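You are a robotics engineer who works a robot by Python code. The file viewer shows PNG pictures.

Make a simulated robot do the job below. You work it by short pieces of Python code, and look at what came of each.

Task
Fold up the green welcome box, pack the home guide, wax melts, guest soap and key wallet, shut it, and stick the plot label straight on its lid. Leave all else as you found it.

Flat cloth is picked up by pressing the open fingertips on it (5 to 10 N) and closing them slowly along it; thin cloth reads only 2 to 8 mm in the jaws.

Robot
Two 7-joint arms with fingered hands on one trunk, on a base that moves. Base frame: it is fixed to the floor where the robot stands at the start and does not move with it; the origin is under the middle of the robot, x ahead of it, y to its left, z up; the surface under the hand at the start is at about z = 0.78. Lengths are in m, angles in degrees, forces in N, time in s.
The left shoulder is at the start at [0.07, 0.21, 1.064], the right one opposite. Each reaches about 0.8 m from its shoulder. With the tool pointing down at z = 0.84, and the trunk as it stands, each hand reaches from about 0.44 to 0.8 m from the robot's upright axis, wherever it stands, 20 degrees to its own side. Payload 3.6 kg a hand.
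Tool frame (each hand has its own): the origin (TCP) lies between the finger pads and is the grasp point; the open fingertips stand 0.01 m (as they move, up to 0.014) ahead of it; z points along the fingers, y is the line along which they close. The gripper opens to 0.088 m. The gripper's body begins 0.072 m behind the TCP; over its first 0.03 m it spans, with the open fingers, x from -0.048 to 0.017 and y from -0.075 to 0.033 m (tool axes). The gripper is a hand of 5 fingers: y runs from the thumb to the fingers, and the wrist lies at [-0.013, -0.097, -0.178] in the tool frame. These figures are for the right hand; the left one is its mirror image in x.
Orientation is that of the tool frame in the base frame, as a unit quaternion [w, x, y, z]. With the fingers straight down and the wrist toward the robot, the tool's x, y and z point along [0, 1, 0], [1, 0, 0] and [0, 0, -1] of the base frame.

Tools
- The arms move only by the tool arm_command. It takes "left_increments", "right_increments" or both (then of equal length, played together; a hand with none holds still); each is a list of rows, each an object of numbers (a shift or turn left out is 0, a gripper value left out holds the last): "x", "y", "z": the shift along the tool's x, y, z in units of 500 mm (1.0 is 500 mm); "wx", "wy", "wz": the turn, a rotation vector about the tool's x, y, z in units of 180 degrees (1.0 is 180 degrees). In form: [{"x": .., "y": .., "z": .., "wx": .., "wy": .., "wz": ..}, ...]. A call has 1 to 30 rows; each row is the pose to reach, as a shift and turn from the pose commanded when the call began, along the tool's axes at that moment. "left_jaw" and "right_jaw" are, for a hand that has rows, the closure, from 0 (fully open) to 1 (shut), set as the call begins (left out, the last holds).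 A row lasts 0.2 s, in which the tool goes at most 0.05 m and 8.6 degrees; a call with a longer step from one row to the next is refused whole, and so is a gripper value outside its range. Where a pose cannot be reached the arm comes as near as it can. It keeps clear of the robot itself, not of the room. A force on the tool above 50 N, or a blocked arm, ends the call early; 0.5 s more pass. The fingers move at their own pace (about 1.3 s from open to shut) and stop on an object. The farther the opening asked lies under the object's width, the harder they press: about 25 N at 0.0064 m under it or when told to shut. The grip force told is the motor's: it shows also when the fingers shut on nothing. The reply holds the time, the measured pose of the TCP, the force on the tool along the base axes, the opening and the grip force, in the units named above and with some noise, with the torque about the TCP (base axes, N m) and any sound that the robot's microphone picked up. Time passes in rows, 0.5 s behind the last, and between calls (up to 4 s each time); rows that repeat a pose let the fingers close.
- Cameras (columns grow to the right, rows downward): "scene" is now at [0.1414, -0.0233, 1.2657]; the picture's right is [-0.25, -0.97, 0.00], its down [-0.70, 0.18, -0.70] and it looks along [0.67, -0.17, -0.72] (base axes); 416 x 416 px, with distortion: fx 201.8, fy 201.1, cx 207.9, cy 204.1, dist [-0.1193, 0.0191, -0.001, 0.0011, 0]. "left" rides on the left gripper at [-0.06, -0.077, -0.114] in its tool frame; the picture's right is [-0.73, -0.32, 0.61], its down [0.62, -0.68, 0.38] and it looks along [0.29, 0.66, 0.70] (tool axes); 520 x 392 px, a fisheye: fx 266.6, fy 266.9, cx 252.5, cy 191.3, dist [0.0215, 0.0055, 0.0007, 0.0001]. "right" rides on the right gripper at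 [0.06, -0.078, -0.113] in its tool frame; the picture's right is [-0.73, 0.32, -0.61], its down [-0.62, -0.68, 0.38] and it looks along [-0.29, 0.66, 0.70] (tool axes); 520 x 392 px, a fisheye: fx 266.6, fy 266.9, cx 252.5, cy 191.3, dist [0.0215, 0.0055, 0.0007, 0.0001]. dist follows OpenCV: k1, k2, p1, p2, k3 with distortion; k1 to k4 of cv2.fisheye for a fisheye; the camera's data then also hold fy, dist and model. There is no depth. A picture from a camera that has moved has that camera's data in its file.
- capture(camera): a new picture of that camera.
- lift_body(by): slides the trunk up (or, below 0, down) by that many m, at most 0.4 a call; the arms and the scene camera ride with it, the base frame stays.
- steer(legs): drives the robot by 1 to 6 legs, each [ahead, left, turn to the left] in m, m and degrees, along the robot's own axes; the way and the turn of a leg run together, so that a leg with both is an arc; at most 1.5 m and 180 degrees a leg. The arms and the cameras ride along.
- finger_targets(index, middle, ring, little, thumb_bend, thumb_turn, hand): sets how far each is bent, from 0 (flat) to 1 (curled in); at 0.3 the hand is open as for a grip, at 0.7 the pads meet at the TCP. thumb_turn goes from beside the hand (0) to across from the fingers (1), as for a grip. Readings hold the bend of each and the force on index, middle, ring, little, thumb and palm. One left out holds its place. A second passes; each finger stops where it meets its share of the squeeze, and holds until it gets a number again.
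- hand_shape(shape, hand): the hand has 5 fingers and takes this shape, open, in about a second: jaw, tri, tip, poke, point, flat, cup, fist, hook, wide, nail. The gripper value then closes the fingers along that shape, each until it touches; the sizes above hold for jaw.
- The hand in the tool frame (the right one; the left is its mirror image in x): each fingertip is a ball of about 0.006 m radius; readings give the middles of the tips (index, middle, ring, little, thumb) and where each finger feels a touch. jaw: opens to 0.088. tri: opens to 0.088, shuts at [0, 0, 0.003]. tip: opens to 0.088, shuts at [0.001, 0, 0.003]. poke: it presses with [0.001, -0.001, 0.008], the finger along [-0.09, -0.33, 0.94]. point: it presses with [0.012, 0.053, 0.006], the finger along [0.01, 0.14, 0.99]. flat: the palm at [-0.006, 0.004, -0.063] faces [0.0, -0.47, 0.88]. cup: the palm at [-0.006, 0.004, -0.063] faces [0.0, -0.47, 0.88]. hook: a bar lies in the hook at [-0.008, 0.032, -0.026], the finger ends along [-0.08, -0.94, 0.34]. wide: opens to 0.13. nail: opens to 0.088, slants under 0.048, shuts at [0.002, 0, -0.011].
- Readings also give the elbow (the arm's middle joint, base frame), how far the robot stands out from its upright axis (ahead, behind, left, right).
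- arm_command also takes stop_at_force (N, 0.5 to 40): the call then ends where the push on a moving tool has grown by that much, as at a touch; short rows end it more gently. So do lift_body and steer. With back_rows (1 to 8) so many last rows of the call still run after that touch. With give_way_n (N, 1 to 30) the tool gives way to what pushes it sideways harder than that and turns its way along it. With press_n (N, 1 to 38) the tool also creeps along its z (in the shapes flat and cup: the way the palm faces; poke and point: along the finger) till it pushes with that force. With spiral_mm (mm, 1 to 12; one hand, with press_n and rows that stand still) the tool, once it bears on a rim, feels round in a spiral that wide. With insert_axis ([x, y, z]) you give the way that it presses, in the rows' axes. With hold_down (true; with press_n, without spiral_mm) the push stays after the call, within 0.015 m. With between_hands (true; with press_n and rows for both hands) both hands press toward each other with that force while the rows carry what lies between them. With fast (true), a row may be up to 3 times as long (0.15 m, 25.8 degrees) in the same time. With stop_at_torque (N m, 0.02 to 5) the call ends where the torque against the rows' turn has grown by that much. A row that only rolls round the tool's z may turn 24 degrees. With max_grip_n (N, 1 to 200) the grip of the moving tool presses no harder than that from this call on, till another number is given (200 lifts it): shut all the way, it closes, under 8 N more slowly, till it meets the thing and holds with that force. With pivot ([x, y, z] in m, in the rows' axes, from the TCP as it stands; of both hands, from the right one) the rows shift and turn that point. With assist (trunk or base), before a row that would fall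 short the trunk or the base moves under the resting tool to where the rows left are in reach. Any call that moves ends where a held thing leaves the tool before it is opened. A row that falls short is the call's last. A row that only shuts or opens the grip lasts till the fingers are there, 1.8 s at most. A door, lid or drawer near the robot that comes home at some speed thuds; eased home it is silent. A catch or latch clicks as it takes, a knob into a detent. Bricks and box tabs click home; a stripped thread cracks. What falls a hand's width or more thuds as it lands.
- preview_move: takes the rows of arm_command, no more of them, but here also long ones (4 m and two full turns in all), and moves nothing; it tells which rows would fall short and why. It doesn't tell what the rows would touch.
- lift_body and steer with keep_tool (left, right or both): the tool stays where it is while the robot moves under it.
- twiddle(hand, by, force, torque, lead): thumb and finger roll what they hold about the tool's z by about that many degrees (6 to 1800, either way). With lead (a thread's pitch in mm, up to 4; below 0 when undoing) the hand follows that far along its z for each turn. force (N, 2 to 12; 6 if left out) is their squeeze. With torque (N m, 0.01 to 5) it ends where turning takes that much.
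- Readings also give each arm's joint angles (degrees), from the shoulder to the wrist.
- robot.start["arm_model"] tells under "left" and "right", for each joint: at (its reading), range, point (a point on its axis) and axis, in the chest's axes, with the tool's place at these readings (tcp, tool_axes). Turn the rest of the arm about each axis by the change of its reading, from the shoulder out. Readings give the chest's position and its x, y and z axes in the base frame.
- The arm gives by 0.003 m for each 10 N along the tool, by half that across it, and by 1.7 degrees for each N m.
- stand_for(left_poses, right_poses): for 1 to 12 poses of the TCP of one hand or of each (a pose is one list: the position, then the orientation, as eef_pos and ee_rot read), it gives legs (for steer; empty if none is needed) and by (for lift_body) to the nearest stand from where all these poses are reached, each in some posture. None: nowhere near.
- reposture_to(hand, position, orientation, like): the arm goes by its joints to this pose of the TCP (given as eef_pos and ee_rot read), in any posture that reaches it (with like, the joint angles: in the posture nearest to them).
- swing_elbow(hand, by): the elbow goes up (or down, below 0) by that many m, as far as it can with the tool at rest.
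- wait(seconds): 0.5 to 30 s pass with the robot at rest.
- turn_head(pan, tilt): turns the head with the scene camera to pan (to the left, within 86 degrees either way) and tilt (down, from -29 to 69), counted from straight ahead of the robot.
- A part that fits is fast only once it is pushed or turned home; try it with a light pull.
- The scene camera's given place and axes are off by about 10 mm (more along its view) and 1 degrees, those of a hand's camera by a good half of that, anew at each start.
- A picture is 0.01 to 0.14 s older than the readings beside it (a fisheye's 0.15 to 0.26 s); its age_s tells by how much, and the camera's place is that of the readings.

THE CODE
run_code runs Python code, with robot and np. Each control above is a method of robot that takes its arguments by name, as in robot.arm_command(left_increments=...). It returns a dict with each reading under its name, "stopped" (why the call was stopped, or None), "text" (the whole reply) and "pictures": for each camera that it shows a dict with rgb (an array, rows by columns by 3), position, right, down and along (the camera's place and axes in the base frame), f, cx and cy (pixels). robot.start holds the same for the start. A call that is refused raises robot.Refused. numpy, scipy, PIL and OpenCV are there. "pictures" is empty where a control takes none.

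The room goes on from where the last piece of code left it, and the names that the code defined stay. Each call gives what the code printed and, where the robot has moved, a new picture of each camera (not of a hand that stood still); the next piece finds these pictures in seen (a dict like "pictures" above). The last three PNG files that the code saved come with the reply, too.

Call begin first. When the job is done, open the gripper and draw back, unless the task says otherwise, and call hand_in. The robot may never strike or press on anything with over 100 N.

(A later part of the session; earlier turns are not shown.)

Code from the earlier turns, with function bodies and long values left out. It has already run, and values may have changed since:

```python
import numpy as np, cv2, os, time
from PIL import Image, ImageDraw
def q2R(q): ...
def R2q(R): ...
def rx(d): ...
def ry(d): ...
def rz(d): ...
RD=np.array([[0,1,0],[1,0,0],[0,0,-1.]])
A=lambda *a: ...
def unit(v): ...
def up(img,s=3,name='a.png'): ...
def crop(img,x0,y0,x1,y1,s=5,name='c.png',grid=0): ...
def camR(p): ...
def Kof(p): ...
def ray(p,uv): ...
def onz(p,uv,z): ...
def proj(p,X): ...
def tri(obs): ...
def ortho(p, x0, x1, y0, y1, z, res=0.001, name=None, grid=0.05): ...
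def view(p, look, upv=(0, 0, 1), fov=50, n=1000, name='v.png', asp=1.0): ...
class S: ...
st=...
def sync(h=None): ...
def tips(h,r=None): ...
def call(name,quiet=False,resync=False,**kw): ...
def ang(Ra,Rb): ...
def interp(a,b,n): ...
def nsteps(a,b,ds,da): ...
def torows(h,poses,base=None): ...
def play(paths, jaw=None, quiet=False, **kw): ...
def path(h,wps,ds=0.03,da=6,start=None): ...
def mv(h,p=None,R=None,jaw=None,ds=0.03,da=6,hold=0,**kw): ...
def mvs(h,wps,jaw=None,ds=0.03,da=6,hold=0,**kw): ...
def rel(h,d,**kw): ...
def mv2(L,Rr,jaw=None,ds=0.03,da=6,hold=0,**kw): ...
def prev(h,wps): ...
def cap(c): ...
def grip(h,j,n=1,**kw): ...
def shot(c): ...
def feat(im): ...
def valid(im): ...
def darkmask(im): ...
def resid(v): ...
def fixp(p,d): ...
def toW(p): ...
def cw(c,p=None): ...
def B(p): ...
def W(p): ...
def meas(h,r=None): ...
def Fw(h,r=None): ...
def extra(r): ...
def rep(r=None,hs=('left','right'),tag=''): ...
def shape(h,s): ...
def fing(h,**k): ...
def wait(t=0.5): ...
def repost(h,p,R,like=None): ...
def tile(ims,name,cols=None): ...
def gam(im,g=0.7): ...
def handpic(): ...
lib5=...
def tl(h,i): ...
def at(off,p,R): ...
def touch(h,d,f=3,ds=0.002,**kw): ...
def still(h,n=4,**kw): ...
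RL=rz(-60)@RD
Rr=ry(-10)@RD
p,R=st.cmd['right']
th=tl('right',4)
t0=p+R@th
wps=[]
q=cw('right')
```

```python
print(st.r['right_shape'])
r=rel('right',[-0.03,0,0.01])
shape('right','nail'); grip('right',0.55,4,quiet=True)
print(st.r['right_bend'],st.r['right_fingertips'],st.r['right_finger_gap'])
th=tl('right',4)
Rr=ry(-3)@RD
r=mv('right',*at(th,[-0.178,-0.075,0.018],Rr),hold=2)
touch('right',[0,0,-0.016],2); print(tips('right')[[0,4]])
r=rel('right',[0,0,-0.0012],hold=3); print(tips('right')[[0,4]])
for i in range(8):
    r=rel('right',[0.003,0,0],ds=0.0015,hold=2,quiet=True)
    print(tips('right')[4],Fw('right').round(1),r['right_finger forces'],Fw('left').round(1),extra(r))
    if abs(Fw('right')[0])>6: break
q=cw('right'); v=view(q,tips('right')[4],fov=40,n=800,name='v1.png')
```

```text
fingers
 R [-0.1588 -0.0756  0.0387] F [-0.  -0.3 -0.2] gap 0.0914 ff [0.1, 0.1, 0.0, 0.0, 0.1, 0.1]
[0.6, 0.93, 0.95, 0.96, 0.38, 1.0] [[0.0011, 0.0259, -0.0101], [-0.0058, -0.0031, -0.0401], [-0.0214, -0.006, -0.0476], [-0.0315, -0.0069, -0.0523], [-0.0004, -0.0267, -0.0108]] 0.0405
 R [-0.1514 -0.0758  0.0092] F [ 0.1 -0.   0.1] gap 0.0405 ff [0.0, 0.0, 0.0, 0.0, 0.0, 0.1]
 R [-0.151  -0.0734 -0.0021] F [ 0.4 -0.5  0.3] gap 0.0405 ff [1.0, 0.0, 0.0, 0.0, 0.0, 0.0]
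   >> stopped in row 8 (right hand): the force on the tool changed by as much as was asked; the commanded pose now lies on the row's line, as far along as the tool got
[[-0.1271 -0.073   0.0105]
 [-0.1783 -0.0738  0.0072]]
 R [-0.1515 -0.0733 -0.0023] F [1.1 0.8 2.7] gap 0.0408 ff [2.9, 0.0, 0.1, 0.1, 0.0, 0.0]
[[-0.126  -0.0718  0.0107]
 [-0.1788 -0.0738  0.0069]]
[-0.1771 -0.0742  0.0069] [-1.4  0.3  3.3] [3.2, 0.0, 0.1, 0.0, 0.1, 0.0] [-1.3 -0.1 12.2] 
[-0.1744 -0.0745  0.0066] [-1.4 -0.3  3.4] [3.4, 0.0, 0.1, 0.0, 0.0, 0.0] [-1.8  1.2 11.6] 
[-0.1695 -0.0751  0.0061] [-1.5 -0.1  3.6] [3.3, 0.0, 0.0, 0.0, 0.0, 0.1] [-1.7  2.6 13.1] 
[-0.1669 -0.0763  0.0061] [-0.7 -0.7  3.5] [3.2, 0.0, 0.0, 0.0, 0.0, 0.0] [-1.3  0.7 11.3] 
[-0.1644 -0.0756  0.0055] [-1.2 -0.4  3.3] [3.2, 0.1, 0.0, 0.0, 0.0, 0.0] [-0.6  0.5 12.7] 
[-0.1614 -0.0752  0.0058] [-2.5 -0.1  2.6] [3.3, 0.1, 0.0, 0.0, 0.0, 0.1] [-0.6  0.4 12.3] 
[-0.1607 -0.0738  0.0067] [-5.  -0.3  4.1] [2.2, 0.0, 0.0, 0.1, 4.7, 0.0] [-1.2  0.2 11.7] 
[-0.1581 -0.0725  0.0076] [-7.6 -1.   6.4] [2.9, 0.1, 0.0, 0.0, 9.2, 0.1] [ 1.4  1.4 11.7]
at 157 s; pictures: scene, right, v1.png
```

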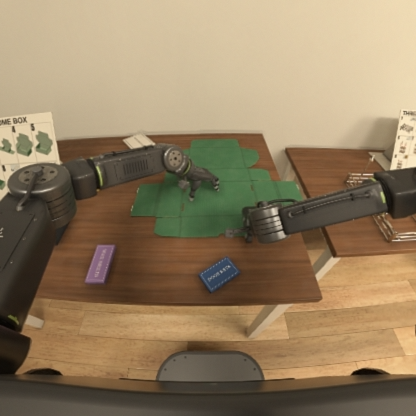

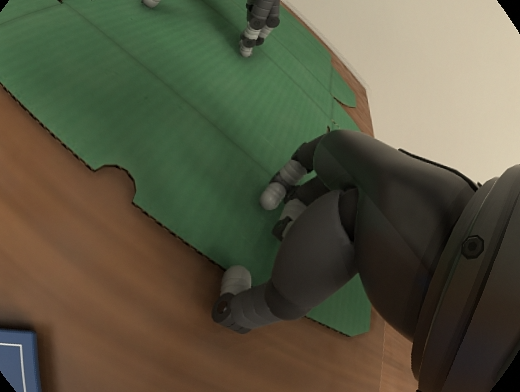

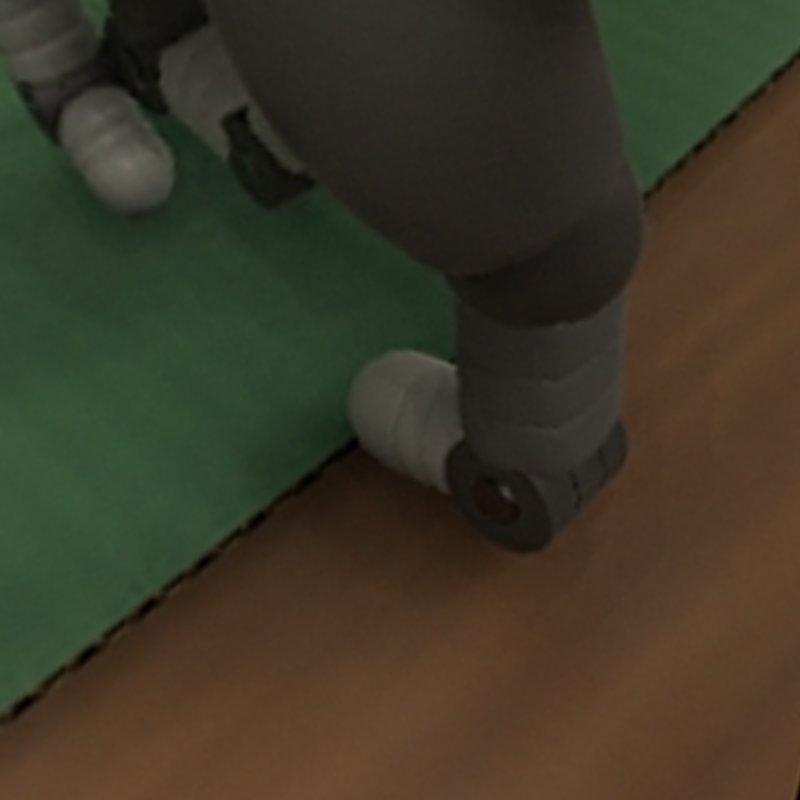

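```python
r=rel('right',[-0.01,0,0.0],quiet=True); r=rel('right',[0,0,0.08],quiet=True)
r=rel('left',[0,0,0.08],quiet=True)
Rl=rz(-70)@ry(-42)@RD
campos=A(-0.10,0.0,0.17)
Lp=campos-Rl@A(-0.06,-0.077,-0.114)
d=Rl@unit([-0.35,0.60,0.70]); print(Lp,d)
tgt=campos+d*0.125
print(tgt)
Rr=rz(-25)@RD
r=mv2((Lp,Rl),(tgt+A(0,-0.08,0),Rr),hold=2)
print(tips('left'))
```

```text
!! off left [ 0.0032 -0.001  -0.0062] 1.3
 L [0.016  0.0474 0.085 ] F [0.5 0.3 0.2] gap 0.0817 ff [0.0, 0.1, 0.0, 0.0, 0.0, 0.0]
[ 0.002  -0.1049  0.1368] [-0.0164 -0.9926 -0.1204]
[-0.1021 -0.1241  0.155 ]
 L [ 0.     -0.1049  0.1363] F [0.8 0.7 1.1] gap 0.0817 ff [0.0, 0.0, 0.1, 0.0, 0.0, 0.0]
 R [-0.102  -0.2066  0.1539] F [-0.3  0.5  0.7] gap 0.04 ff [0.0, 0.0, 0.0, 0.0, 0.0, 0.1]
[[ 0.0079 -0.1424  0.1662]
 [ 0.0221 -0.1391  0.1679]
 [ 0.0343 -0.1319  0.1689]
 [ 0.0425 -0.1165  0.1801]
 [-0.0127 -0.0709  0.1021]]
at 166 s; pictures: scene, right, left
```

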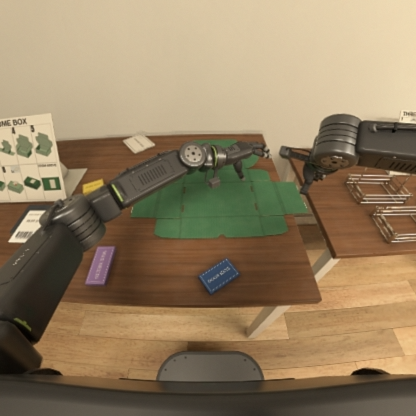

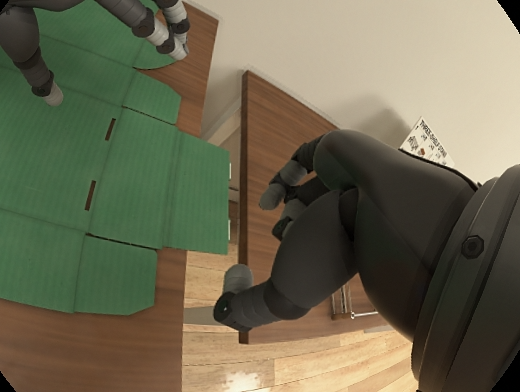

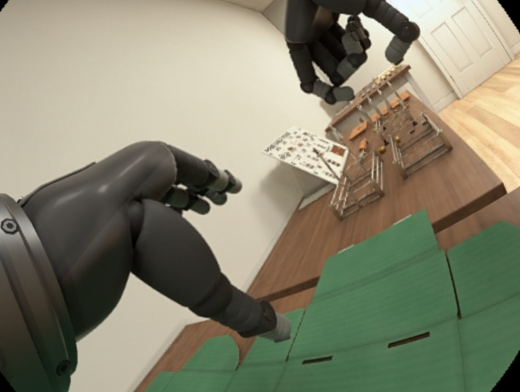

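```python
r=mv('right',[-0.10,-0.085,0.150],RD,hold=3)
qs=[cw('left') for i in range(3)]
q=qs[0]; q['rgb']=np.mean([x['rgb'] for x in qs],0).astype(np.uint8)
T=tips('right'); print(T,q['position'])
v=view(q,(T[0]+T[4])/2+A(0,0,0.015),fov=62,n=1400,asp=0.7,name=None)
im=Image.fromarray(gam(v['rgb'],0.55)); d=ImageDraw.Draw(im)
for t in T[[0,4]]:
    c=proj(v,t+np.array([[0.006*np.cos(a),0,0.006*np.sin(a)] for a in np.linspace(0,6.3,30)])); d.line([tuple(x) for x in c],fill=(255,0,0))
c=proj(v,[T[0]*[1,1,0]+[0.03,0,T[0][2]-0.0085],T[0]*[1,1,0]+[-0.09,0,T[0][2]-0.0085]]); d.line([tuple(x) for x in c],fill=(0,0,255))
im.save('v1.png')
```

```text
R [-0.1011 -0.0868  0.1492] F [ 0.9  0.  -0.8] gap 0.04 ff [0.0, 0.0, 0.0, 0.0, 0.0, 0.0]
[[-0.0759 -0.0872  0.16  ]
 [-0.1041 -0.0926  0.1893]
 [-0.1071 -0.1082  0.1968]
 [-0.108  -0.1183  0.2015]
 [-0.1272 -0.0859  0.161 ]] [-0.1084  0.0033  0.171 ]
at 170 s; pictures: scene, right, v1.png
```

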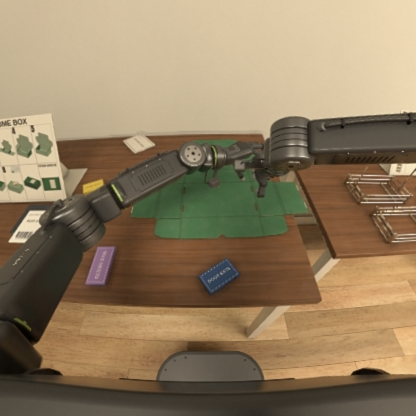

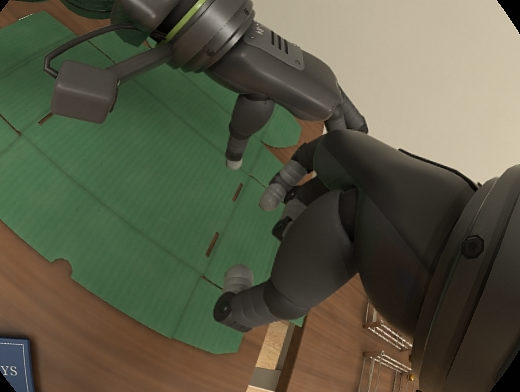

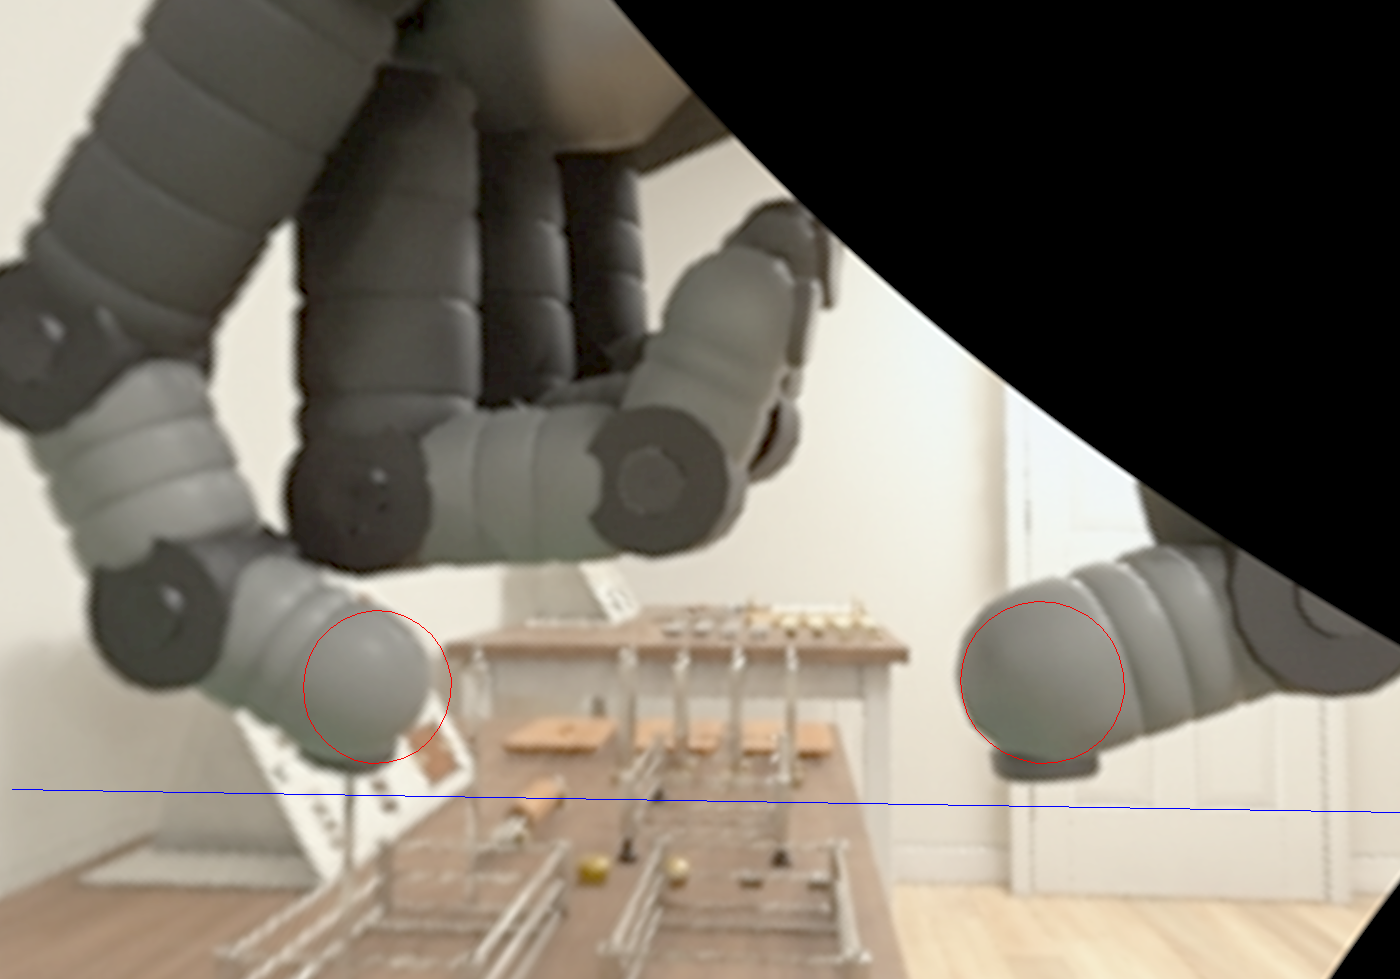

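```python
r=mv('right',[-0.15,-0.13,0.12],RD,quiet=True)
r=mv('left',[0.015,0.05,0.10],RL,quiet=True)
r=fing('right',index=1.0); wait(1.0)
print(st.r['right_bend'],st.r['right_fingertips'])
th=tl('right',4)
Rr=ry(3)@RD
r=mv2(([0.015,0.05,0.025],RL),at(th,[-0.176,-0.075,0.018],Rr),hold=2)
touch('left',[0,0,-0.02],3)
r=still('left',8,press_n=14,hold_down=True)
touch('right',[0,0,-0.016],2); print(tips('right')[[0,4]])
r=rel('right',[0,0,-0.0010],hold=3); print(tips('right')[[0,4]])
for i in range(10):
    r=rel('right',[0.002,0,0],ds=0.001,hold=2,quiet=True)
    print(tips('right')[4],Fw('right').round(1),r['right_finger forces'],Fw('left').round(1),extra(r))
    if abs(Fw('right')[0])>5: break
q=cw('right'); v=view(q,tips('right')[4],fov=40,n=800,name='v1.png')
```

```text
[1.0, 0.93, 0.95, 0.96, 0.39, 1.0] [[0.0048, -0.0046, -0.0477], [-0.0058, -0.0031, -0.0401], [-0.0214, -0.006, -0.0476], [-0.0315, -0.0069, -0.0523], [0.0008, -0.0261, -0.0117]]
 L [0.0128 0.0497 0.0256] F [-0.1 -0.4  0. ] gap 0.0817 ff [0.0, 0.0, 0.0, 0.0, 0.0, 0.0]
 R [-0.1511 -0.0775  0.0044] F [ 0.6  0.3 -0.1] gap 0.0279 ff [0.0, 0.0, 0.0, 0.0, 0.0, 0.0]
 L [0.0138 0.0498 0.012 ] F [-0.   0.7  1. ] gap 0.0813 ff [0.1, 1.0, 0.0, 0.1, 0.1, 0.1]
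   >> stopped in row 10 (left hand): the force on the tool changed by as much as was asked; the commanded pose now lies on the row's line, as far along as the tool got
 L [0.0141 0.0508 0.0116] F [-0.1  3.9 14.6] gap 0.0816 ff [0.0, 14.2, 0.1, 0.1, 0.7, 0.0]
 R [-0.1516 -0.077  -0.0064] F [0.6 0.6 0.9] gap 0.0277 ff [0.0, 0.0, 0.0, 0.0, 0.7, 0.0]
   >> stopped in row 8 (right hand): the force on the tool changed by as much as was asked; the commanded pose now lies on the row's line, as far along as the tool got
[[-0.1528 -0.0713  0.0408]
 [-0.1774 -0.0771  0.007 ]]
 R [-0.1517 -0.0773 -0.0065] F [-0.4 -0.2  2.9] gap 0.0277 ff [0.0, 0.0, 0.0, 0.0, 3.2, 0.0]
[[-0.1528 -0.0716  0.0407]
 [-0.1763 -0.0758  0.0072]]
[-0.1761 -0.0749  0.0072] [-2.2 -0.7  3.6] [0.0, 0.1, 0.0, 0.0, 2.8, 0.0] [-0.3  2.6 13.9] 
[-0.1726 -0.0748  0.0074] [-1.2  1.1  2.4] [0.0, 0.0, 0.1, 0.0, 3.0, 0.0] [-0.3  2.2 14.2] 
[-0.1707 -0.0764  0.0073] [-1.3 -0.6  2.6] [0.0, 0.0, 0.0, 0.1, 3.2, 0.0] [-0.1  2.5 13. ] 
[-0.17   -0.0761  0.0083] [-1.1  0.2  2. ] [0.0, 0.0, 0.1, 0.0, 3.1, 0.0] [ 0.   2.2 12.6] 
[-0.1683 -0.0769  0.0074] [-1.7  0.3  1.8] [0.1, 0.0, 0.1, 0.1, 3.1, 0.1] [-0.9  3.9 13.9] 
[-0.1663 -0.0768  0.0073] [-1.5 -0.1  3.3] [0.0, 0.1, 0.0, 0.0, 3.5, 0.1] [ 0.2  2.3 13.9] 
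[-0.1637 -0.0766  0.0069] [-1.2 -0.2  3.1] [0.1, 0.0, 0.0, 0.0, 3.3, 0.0] [ 0.5  2.7 13.4] 
[-0.1602 -0.0763  0.0069] [-1.7  0.9  3.3] [0.0, 0.0, 0.0, 0.0, 3.4, 0.1] [-0.2  2.8 13.9] 
[-0.1588 -0.0766  0.0056] [-0.6 -0.6  3.7] [0.1, 0.0, 0.0, 0.0, 3.3, 0.1] [ 0.3  2.8 13.7] 
[-0.1579 -0.0772  0.0074] [-1.1 -0.7  3.2] [0.0, 0.0, 0.1, 0.1, 3.3, 0.0] [-0.8  2.8 13.8]
at 198 s; pictures: scene, right, left, v1.png
```

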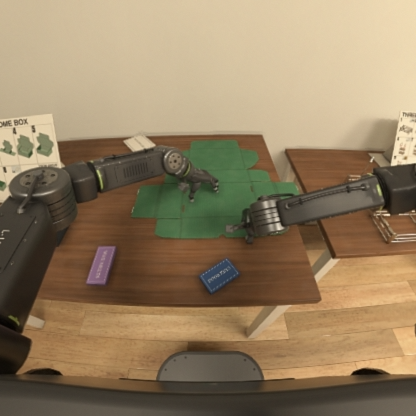

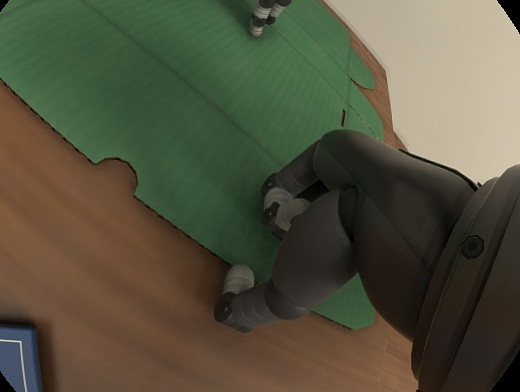

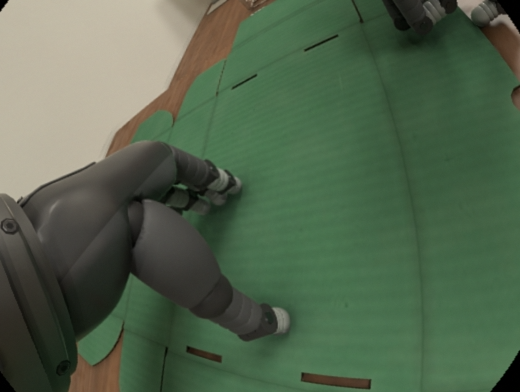

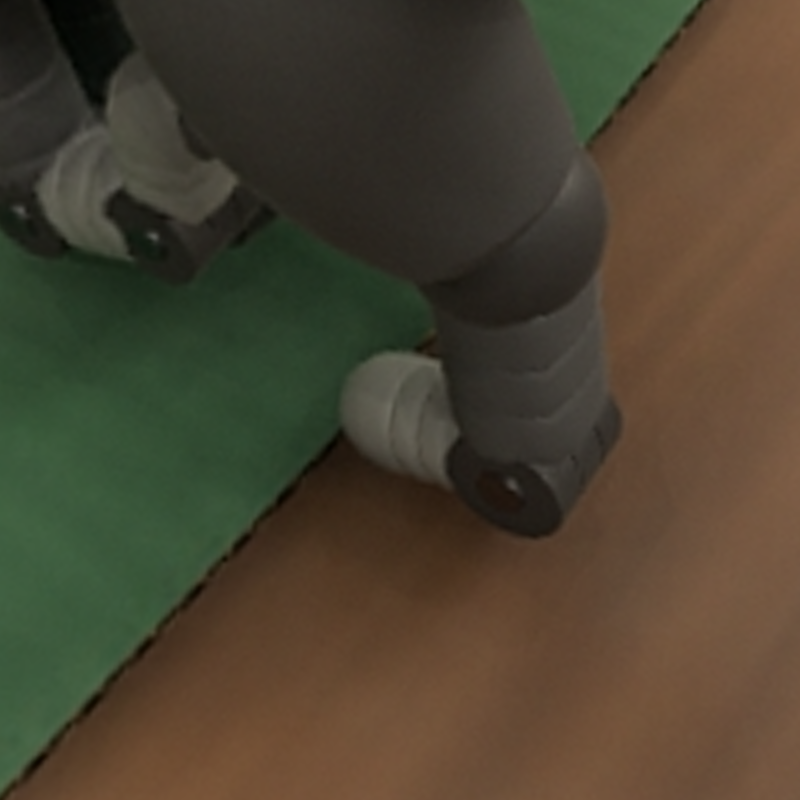

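```python
for i in range(8):
    r=rel('right',[0.0015,0,0],ds=0.001,hold=2,quiet=True)
    print(tips('right')[4],Fw('right').round(1),r['right_finger forces'],Fw('left').round(1),extra(r))
    if abs(Fw('right')[0])>4.5: break
q=cw('right'); v=view(q,tips('right')[4],fov=40,n=800,name='v1.png')
q=cw('left'); v=view(q,tips('right')[4],fov=25,n=800,name='v2.png')
```

```text
[-0.1575 -0.0759  0.0065] [-2.4  0.6  4. ] [0.0, 0.1, 0.0, 0.0, 4.7, 0.1] [ 0.4  1.7 14.1] 
[-0.1556 -0.0773  0.0082] [-4.6 -0.6  3.1] [0.0, 0.2, 0.0, 0.1, 5.5, 0.0] [ 0.5  2.1 14.1]
at 203 s; pictures: scene, v1.png, v2.png
```

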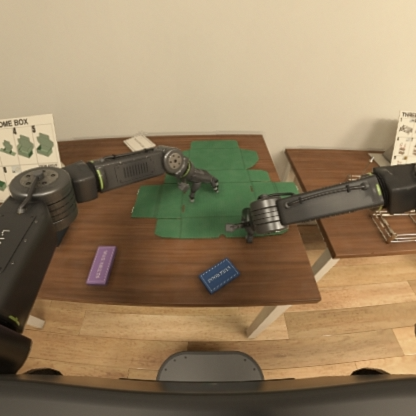

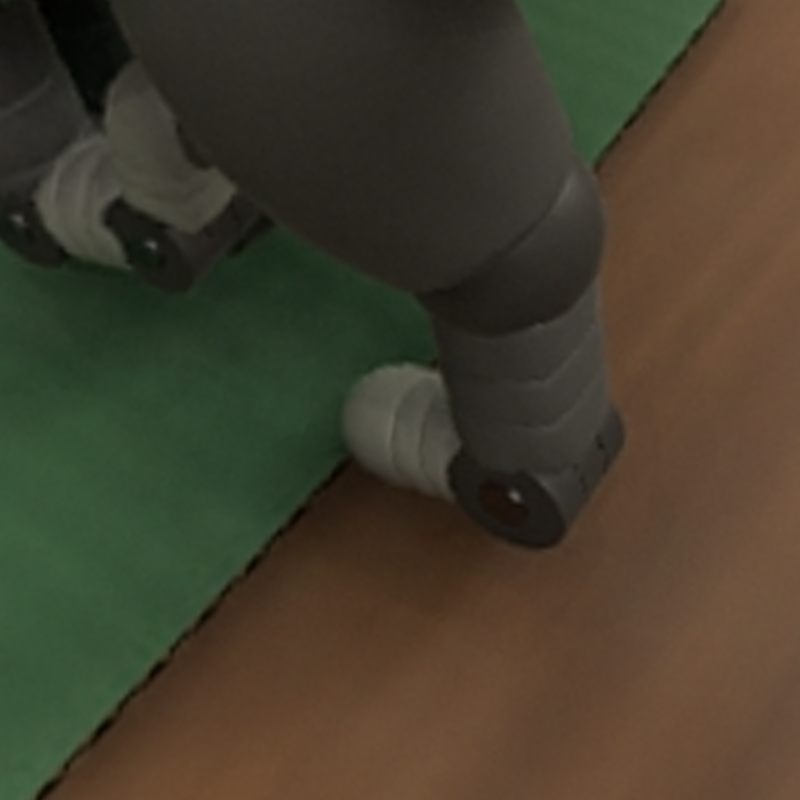

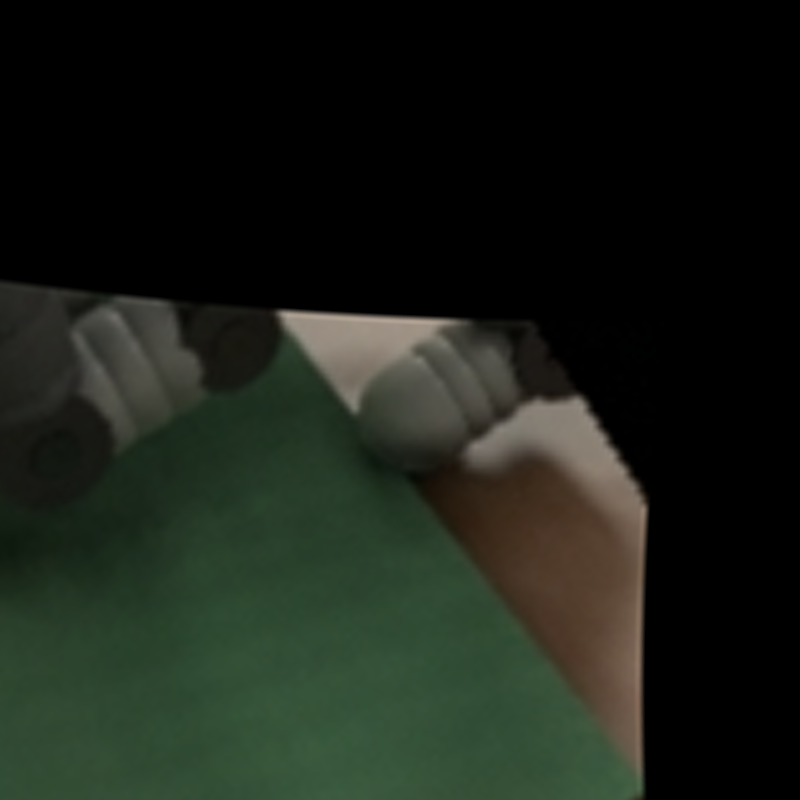

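```python
r=rel('right',[0.0008,0,0.0008],hold=2,quiet=True)
print(tips('right')[4],Fw('right').round(1),r['right_finger forces'])
for i in range(6):
    r=rel('right',[0.0002+0.00005*i,0,0.0015],ds=0.001,hold=2,quiet=True)
    print(tips('right')[4],Fw('right').round(1),r['right_finger forces'],Fw('left').round(1),extra(r))
q=cw('right'); v=view(q,tips('right')[4],fov=40,n=800,name='v1.png')
q=cw('left'); v=view(q,tips('right')[4],fov=25,n=800,name='v2.png')
```

```text
[-0.1567 -0.0777  0.0063] [-5.1  0.6  1.2] [0.1, 0.0, 0.1, 0.1, 4.2, 0.0]
[-0.1566 -0.0764  0.0072] [-3.9 -0.5  1.2] [0.1, 0.0, 0.0, 0.0, 4.2, 0.0] [-0.6  2.3 13.2] 
[-0.156  -0.0767  0.0081] [-2.8 -0.3 -0.5] [0.0, 0.0, 0.0, 0.0, 4.2, 0.1] [ 0.3  3.  13.8] 
[-0.1567 -0.0771  0.0083] [-3.  -0.7  0.1] [0.1, 0.1, 0.1, 0.0, 2.7, 0.0] [-0.7  2.4 13.9] 
[-0.1555 -0.0764  0.0087] [-3.7 -0.7 -0.2] [0.1, 0.1, 0.0, 0.0, 4.1, 0.0] [ 0.1  3.2 12.8] 
[-0.1533 -0.0781  0.0127] [-4.4 -0.7 -1.3] [0.0, 0.0, 0.0, 0.0, 4.2, 0.0] [ 0.2  3.1 13.9] 
[-0.1546 -0.0767  0.0129] [-3.9 -1.  -1.8] [0.0, 0.0, 0.0, 0.0, 4.0, 0.1] [ 0.2  2.5 14. ]
at 212 s; pictures: scene, right, v1.png, v2.png
```

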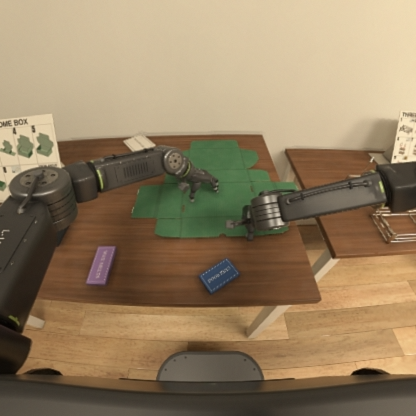

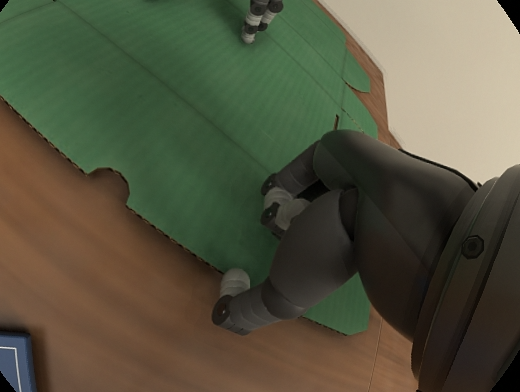

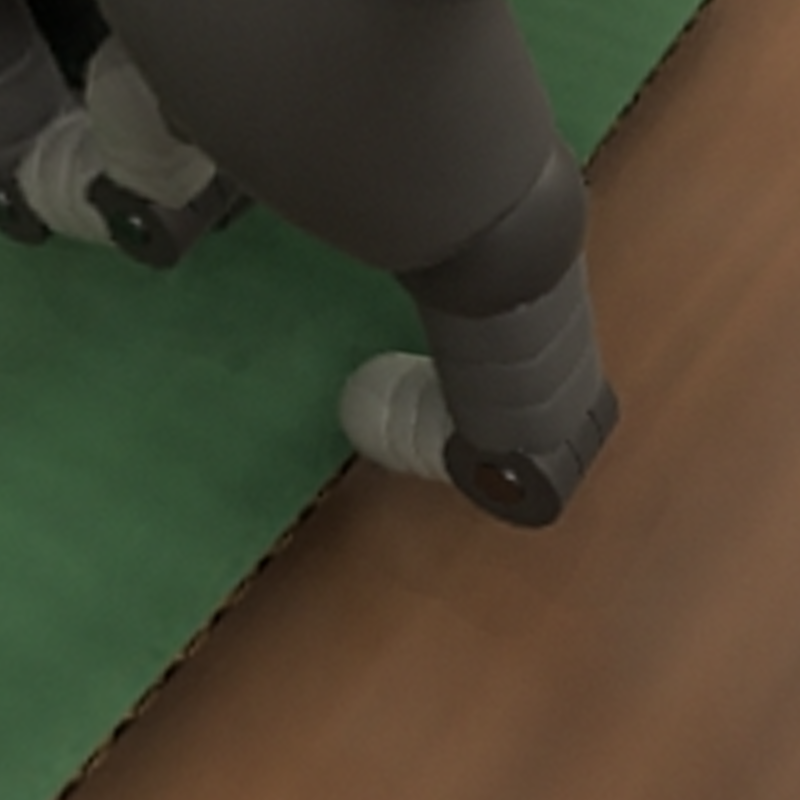

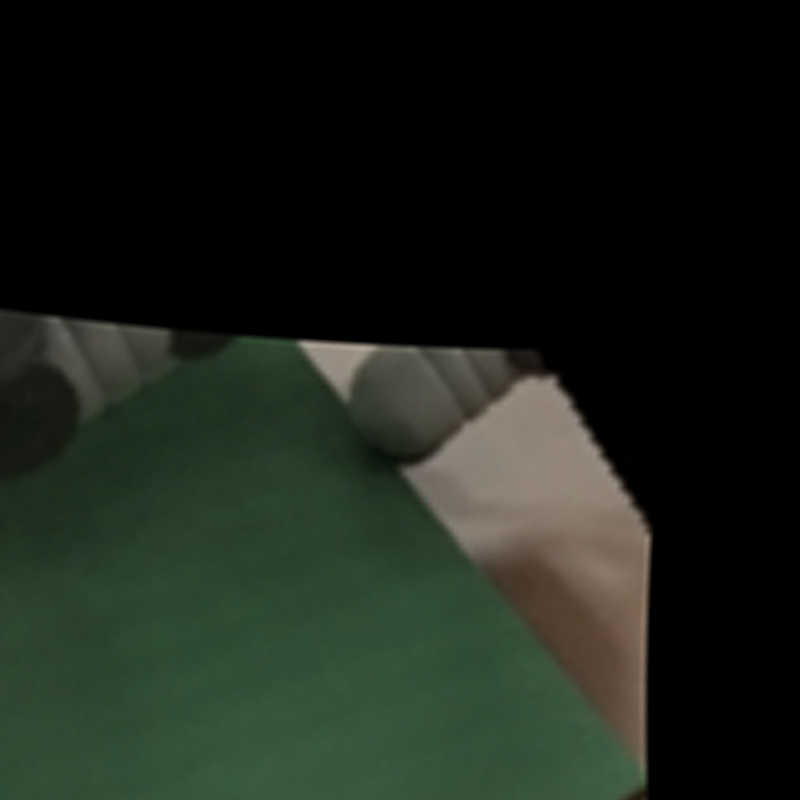

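```python
p,R=st.cmd['right']; c0=p+R@th+A(0.0035,0,-0.0055); print(c0)
hinge=A(-0.074,c0[1],0.001); d=c0-hinge; rr=np.hypot(d[0],d[2]); a0=np.degrees(np.arctan2(d[2],-d[0])); print(rr,a0)
def cpose(a,rr): 
    c=hinge+rr*A(-np.cos(np.radians(a)),0,np.sin(np.radians(a))); return (c-A(0.0035,0,-0.0055)-R@th,R)
aprev=a0
for a in [10,15,20,30,40,50,60]:
    r=play({'right':[cpose(x,rr) for x in np.linspace(aprev,a,5)[1:]]+[cpose(a,rr)]*3},quiet=True); aprev=a
    F=Fw('right'); t=tips('right')[4]; c=t+A(0.0035,0,-0.0055)-hinge
    print(a,t,F.round(1),r['right_finger forces'],'tq',round(-(c[2]*F[0]-c[0]*F[2]),3),Fw('left').round(1),extra(r))
    if r['right_finger forces'][4]<0.4: break
```

```text
[-0.1478 -0.0761  0.01  ]
0.0743534448619513 6.942245267456538
10 [-0.1529 -0.0771  0.0183] [-4.6 -0.4 -1.9] [0.1, 0.0, 0.0, 0.0, 4.0, 0.1] tq 0.197 [ 0.9  2.1 14.2] 
15 [-0.1493 -0.0771  0.0242] [-0.4  0.5 -0.2] [0.0, 0.0, 0.0, 0.1, 0.0, 0.1] tq 0.021 [ 1.4  1.8 13.7]
at 218 s; pictures: scene, right
```

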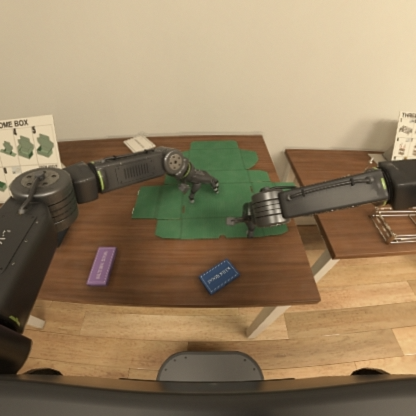

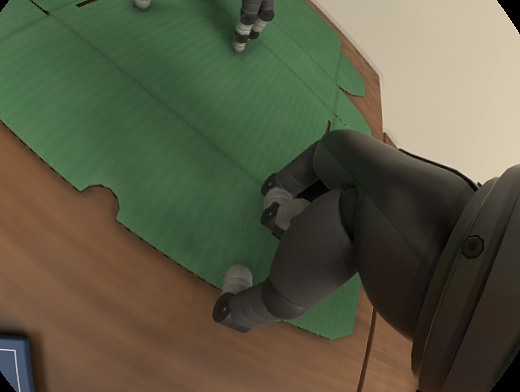

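```python
q=cw('right'); ql=cw('left'); qs=cw('scene')
a=ortho(q,-0.20,0.0,-0.15,0.15,0.002,0.0004,'o1.png',grid=0.025)
b=ortho(ql,-0.20,0.10,-0.20,0.15,0.002,0.0005,'o2.png',grid=0.025)
```

```text
at 220 s; pictures: o1.png, o2.png
```

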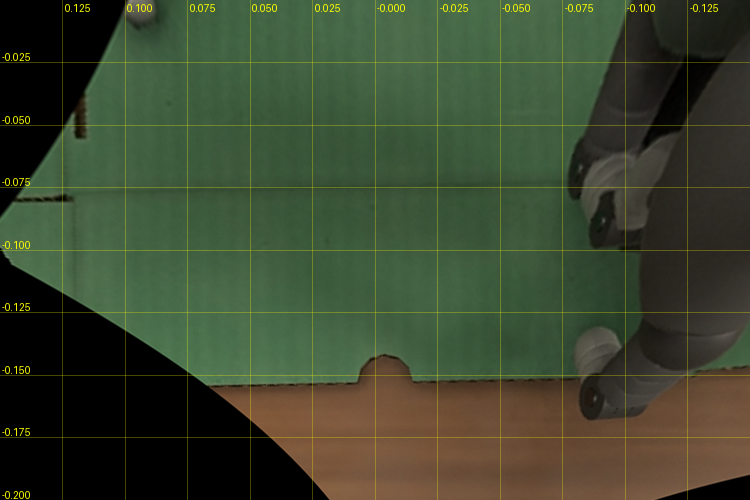

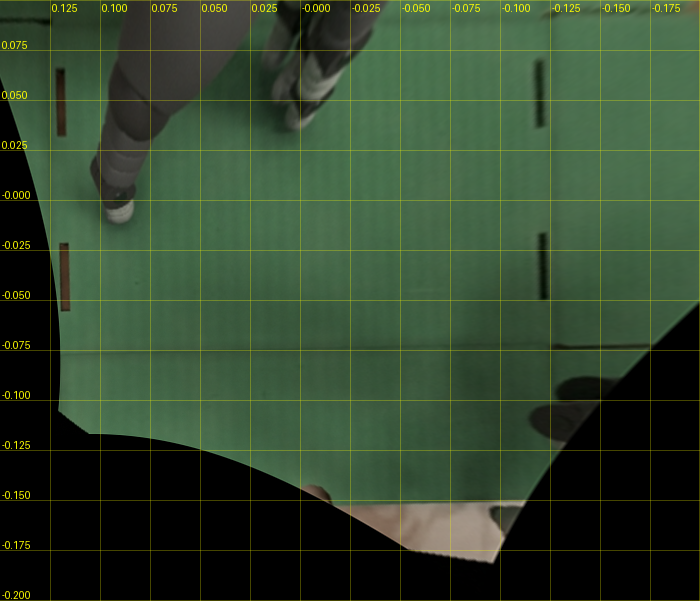

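```python
lib6=r'''
NC=A(0,0.0035,0.0060)   # nail contact from the thumb tip centre, tool axes
def pry_touch(h,edge,dirn,tilt0=3,back=0.010,fz=0.001,fmax=4.5):
    # thumb nail on the table, slide along dirn (unit, horizontal) until it bears on the edge
    yaw=np.degrees(np.arctan2(dirn[1],dirn[0])); R=rz(yaw)@ry(tilt0)@RD; off=tl(h,4)+NC
    s=np.array(edge,float)-np.array(dirn)*back; s[2]=0.010
    mv(h,*at(off,s,R),hold=2,quiet=True)
    touch(h,[0,0,-0.016],2)
    rel(h,[0,0,-fz],hold=2,quiet=True)
    rel(h,np.array(dirn)*(back-0.004),ds=0.002,hold=2,quiet=True)
    for i in range(12):
        rel(h,np.array(dirn)*0.0015,ds=0.001,hold=2,quiet=True)
        f=-Fw(h)@dirn
        if f>fmax: break
    p,Rm=meas(h); print('edge at',p+Rm@off,'F',Fw(h).round(1),st.r[h+'_finger forces'])
    return off
'''
open('lib6.py','w').write(lib6); exec(lib6)
r=rel('right',[-0.02,0,0.0],quiet=True)
off=pry_touch('right',[-0.152,-0.055,0],A(1,0,0),fmax=5)
p,R=st.cmd['right']; c0=p+R@off; print(c0)
hinge=A(-0.0735,c0[1],0.001); rr=hinge[0]-c0[0]; print(rr)
def cpose(a,pitch,rr):
    c=hinge+rr*A(-np.cos(np.radians(a)),0,np.sin(np.radians(a))); return at(off,c,ry(-pitch)@RD)
cur=cpose(0,-3,rr)
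for a,pt in [(3,-1),(6,8),(9,18),(13,25),(20,25),(30,22),(40,15)]:
    r=mv('right',*cpose(a,pt,rr),ds=0.003,da=2.5,hold=3,quiet=True)
    F=Fw('right'); p,Rm=meas('right'); c=p+Rm@off-hinge
    print(a,c,F.round(1),r['right_finger forces'],'tq',round(-(c[2]*F[0]-c[0]*F[2]),3),Fw('left').round(1),extra(r))
    if r['right_finger forces'][4]<0.4 or not st.ok: break
```

```text
R [-0.138  -0.0579 -0.0073] F [-0.1  0.2  0.6] gap 0.028 ff [0.0, 0.0, 0.1, 0.0, 1.0, 0.1]
   >> stopped in row 6 (right hand): the force on the tool changed by as much as was asked; the commanded pose now lies on the row's line, as far along as the tool got
edge at [-0.1507 -0.0562  0.001 ] F [-6.9 -0.4  4.7] [0.1, 0.0, 0.1, 0.1, 8.3, 0.0]
[-0.1488 -0.0573 -0.0014]
0.07533450049348535
3 [-0.0768  0.0009  0.0033] [-3.7 -0.1 -0.7] [0.0, 0.0, 0.1, 0.0, 3.3, 0.1] tq 0.066 [ 1.4  1.  14. ] 
6 [-0.0763  0.0003  0.0071] [-4.3  0.8 -0.6] [0.0, 0.0, 0.1, 0.1, 4.5, 0.0] tq 0.077 [ 1.7  0.3 14.3] 
9 [-0.0764  0.0011  0.0114] [-5.1 -0.4 -1.5] [0.0, 0.0, 0.1, 0.0, 3.9, 0.0] tq 0.172 [ 1.1  1.3 15.1] 
13 [-0.0733  0.0003  0.0179] [-0.1 -0.3  0.6] [0.1, 0.0, 0.0, 0.1, 0.1, 0.1] tq -0.042 [ 0.3  1.6 13.5]
at 237 s; pictures: scene, right
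```

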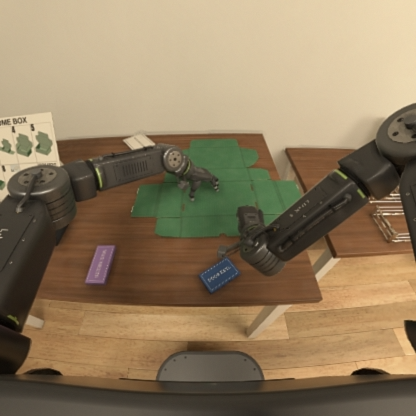

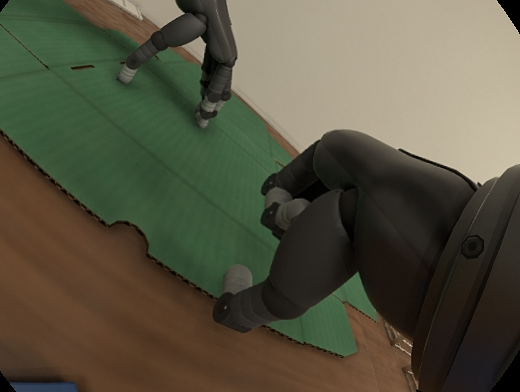

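```python
r=rel('right',[-0.025,0,0.0],quiet=True)
r=still('left',10,press_n=27,hold_down=True)
off=pry_touch('right',[-0.151,-0.055,0],A(1,0,0),fmax=5,tilt0=1)
r=rel('right',[0.0015,0,0.001],hold=2)
p,R=st.cmd['right']; c0=p+R@off; print(c0)
hinge=A(-0.0725,c0[1],0.001); rr=hinge[0]-c0[0]; print(rr)
aprev=0
for a in [4,8,12,16,22,30,40]:
    for k in range(3):
        r=mv('right',*cpose(a,-1,rr),ds=0.002,da=2.5,hold=3,quiet=True)
        F=Fw('right'); p,Rm=meas('right'); c=p+Rm@off-hinge; e=unit(c*[1,0,1])
        comp=F@e
        print(a,round(rr,4),c,F.round(1),r['right_finger forces'],'comp',round(comp,1),'tq',round(-(c[2]*F[0]-c[0]*F[2]),3),Fw('left').round(1),extra(r))
        if comp>7.5 or r['right_finger forces'][4]<0.4: break
        rr-=0.001
    if r['right_finger forces'][4]<0.4 or not st.ok: break
```

```text
!! off right [0.0179 0.     0.0018] 0.4
 R [-0.1305 -0.0579  0.0244] F [-0.2 -0.3  0.1] gap 0.0284 ff [0.0, 0.1, 0.0, 0.1, 0.1, 0.1]
   >> right hand out of reach, approached as far as the arm can: row 1 (row 1: joint 3, 6 at its end (1 is at the shoulder); short by 0.017 m and 0.0 degrees)
 L [0.0141 0.0506 0.0104] F [ 0.1  1.5 28.5] gap 0.0773 ff [0.0, 16.1, 0.0, 0.0, 11.9, 0.0]
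 R [-0.1378 -0.0553 -0.0051] F [ 0.4 -0.7  0.6] gap 0.0281 ff [0.1, 0.1, 0.1, 0.0, 0.6, 0.0]
   >> stopped in row 7 (right hand): the force on the tool changed by as much as was asked; the commanded pose now lies on the row's line, as far along as the tool got
edge at [-0.1508 -0.053  -0.0005] F [-6.8 -1.1  4.9] [0.1, 0.1, 0.1, 0.0, 8.0, 0.0]
 R [-0.1274 -0.0554 -0.0049] F [-7.9 -0.6  3.6] gap 0.03 ff [0.1, 0.1, 0.0, 0.0, 8.8, 0.0]
[-0.1459 -0.0537  0.0005]
0.07344732901074934
4 0.0734 [-0.0762 -0.0015  0.0056] [-5.8 -0.2  0. ] [0.1, 0.1, 0.1, 0.1, 5.5, 0.0] comp 5.8 tq 0.033 [-0.3  1.7 27.7] 
4 0.0724 [-0.0759 -0.0016  0.0058] [-7.4 -1.2 -0.9] [0.0, 0.0, 0.0, 0.0, 7.5, 0.0] comp 7.4 tq 0.112 [-0.5  2.4 25.4] 
4 0.0714 [-0.0751 -0.0012  0.0053] [-9.7 -1.4  0.8] [0.1, 0.1, 0.0, 0.0, 9.2, 0.0] comp 9.7 tq -0.009 [-0.   1.6 25.9] 
8 0.0714 [-0.0757 -0.0006  0.0092] [-8.6 -2.2 -1.1] [0.0, 0.0, 0.0, 0.1, 8.7, 0.0] comp 8.4 tq 0.163 [ 1.5  1.5 27.1] 
12 0.0714 [-0.0744 -0.0008  0.0139] [-8.5 -0.9 -1.7] [0.1, 0.1, 0.0, 0.0, 7.9, 0.0] comp 8.1 tq 0.245 [ 0.9  1.6 26.5] 
16 0.0714 [-0.0727 -0.0005  0.0187] [-7.8  0.6 -0.9] [0.1, 0.1, 0.0, 0.0, 8.0, 0.0] comp 7.3 tq 0.211 [ 1.   1.4 26.4] 
16 0.0704 [-0.0718 -0.0012  0.0182] [-9.6 -1.5 -1.1] [0.0, 0.0, 0.0, 0.0, 9.4, 0.1] comp 9.0 tq 0.253 [ 2.2  1.3 25.9] 
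22 0.0704 [-0.0694 -0.0001  0.0247] [-9.3 -1.9 -0.6] [0.1, 0.0, 0.0, 0.0, 9.1, 0.0] comp 8.6 tq 0.272 [ 2.2  2.2 26.4] 
30 0.0704 [-0.0656 -0.0003  0.0331] [-11.5  -1.9   0.1] [0.1, 0.0, 0.0, 0.1, 10.9, 0.1] comp 10.3 tq 0.375 [ 2.9  2.  25.2] 
40 0.0704 [-0.0591 -0.0011  0.0456] [-10.4  -0.6   3.1] [0.0, 0.1, 0.0, 0.1, 11.3, 0.0] comp 10.1 tq 0.291 [ 4.4  1.3 28. ]
at 268 s; pictures: scene, right
```

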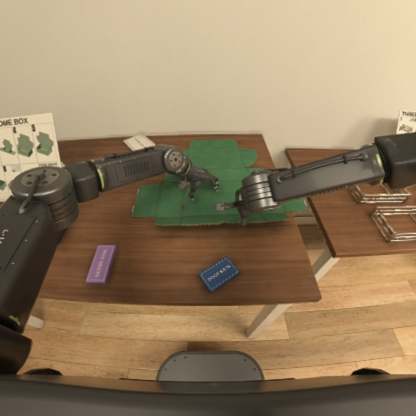

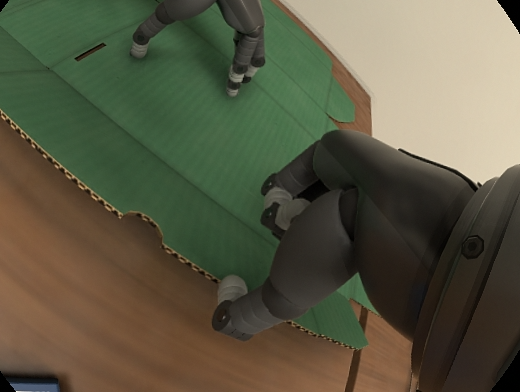

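```python
rr=0.0712
for a in [50,60]:
    r=play({'right':[cpose(x,-1,rr) for x in np.linspace(a-10,a,6)[1:]]+[cpose(a,-1,rr)]*3},quiet=True)
    F=Fw('right'); p,Rm=meas('right'); c=p+Rm@off-hinge; e=unit(c*[1,0,1])
    print(a,np.degrees(np.arctan2(c[2],-c[0])).round(1),c,F.round(1),r['right_finger forces'],'comp',round(F@e,1),'tq',round(-(c[2]*F[0]-c[0]*F[2]),3),Fw('left').round(1),extra(r))
r=mv('right',*cpose(55,-1,0.090),ds=0.003,hold=2)
r=rel('right',[-0.03,0,0.02],hold=2)
q=cw('right'); ql=cw('left'); qs=cw('scene')
up(gam(q['rgb']),2.5,'a.png'); up(gam(ql['rgb']),2.5,'b.png')
```

```text
50 48.1 [-0.0508 -0.0002  0.0565] [-12.8  -1.3   5.8] [0.0, 0.0, 0.0, 0.0, 13.4, 0.1] comp 12.9 tq 0.428 [ 5.4  1.2 26.7] 
60 57.9 [-0.0412 -0.0003  0.0657] [-11.5  -1.5  10. ] [0.0, 0.1, 0.0, 0.0, 15.2, 0.0] comp 14.6 tq 0.343 [ 6.   0.3 25.5] 
 R [-0.1023 -0.0563  0.0681] F [ 0.   0.  -0.6] gap 0.0287 ff [0.0, 0.0, 0.0, 0.0, 0.0, 0.1]
 R [-0.1324 -0.0564  0.0878] F [-0.1  0.8 -0.1] gap 0.0287 ff [0.0, 0.0, 0.0, 0.1, 0.0, 0.0]
at 276 s; pictures: scene, right, a.png, b.png
```

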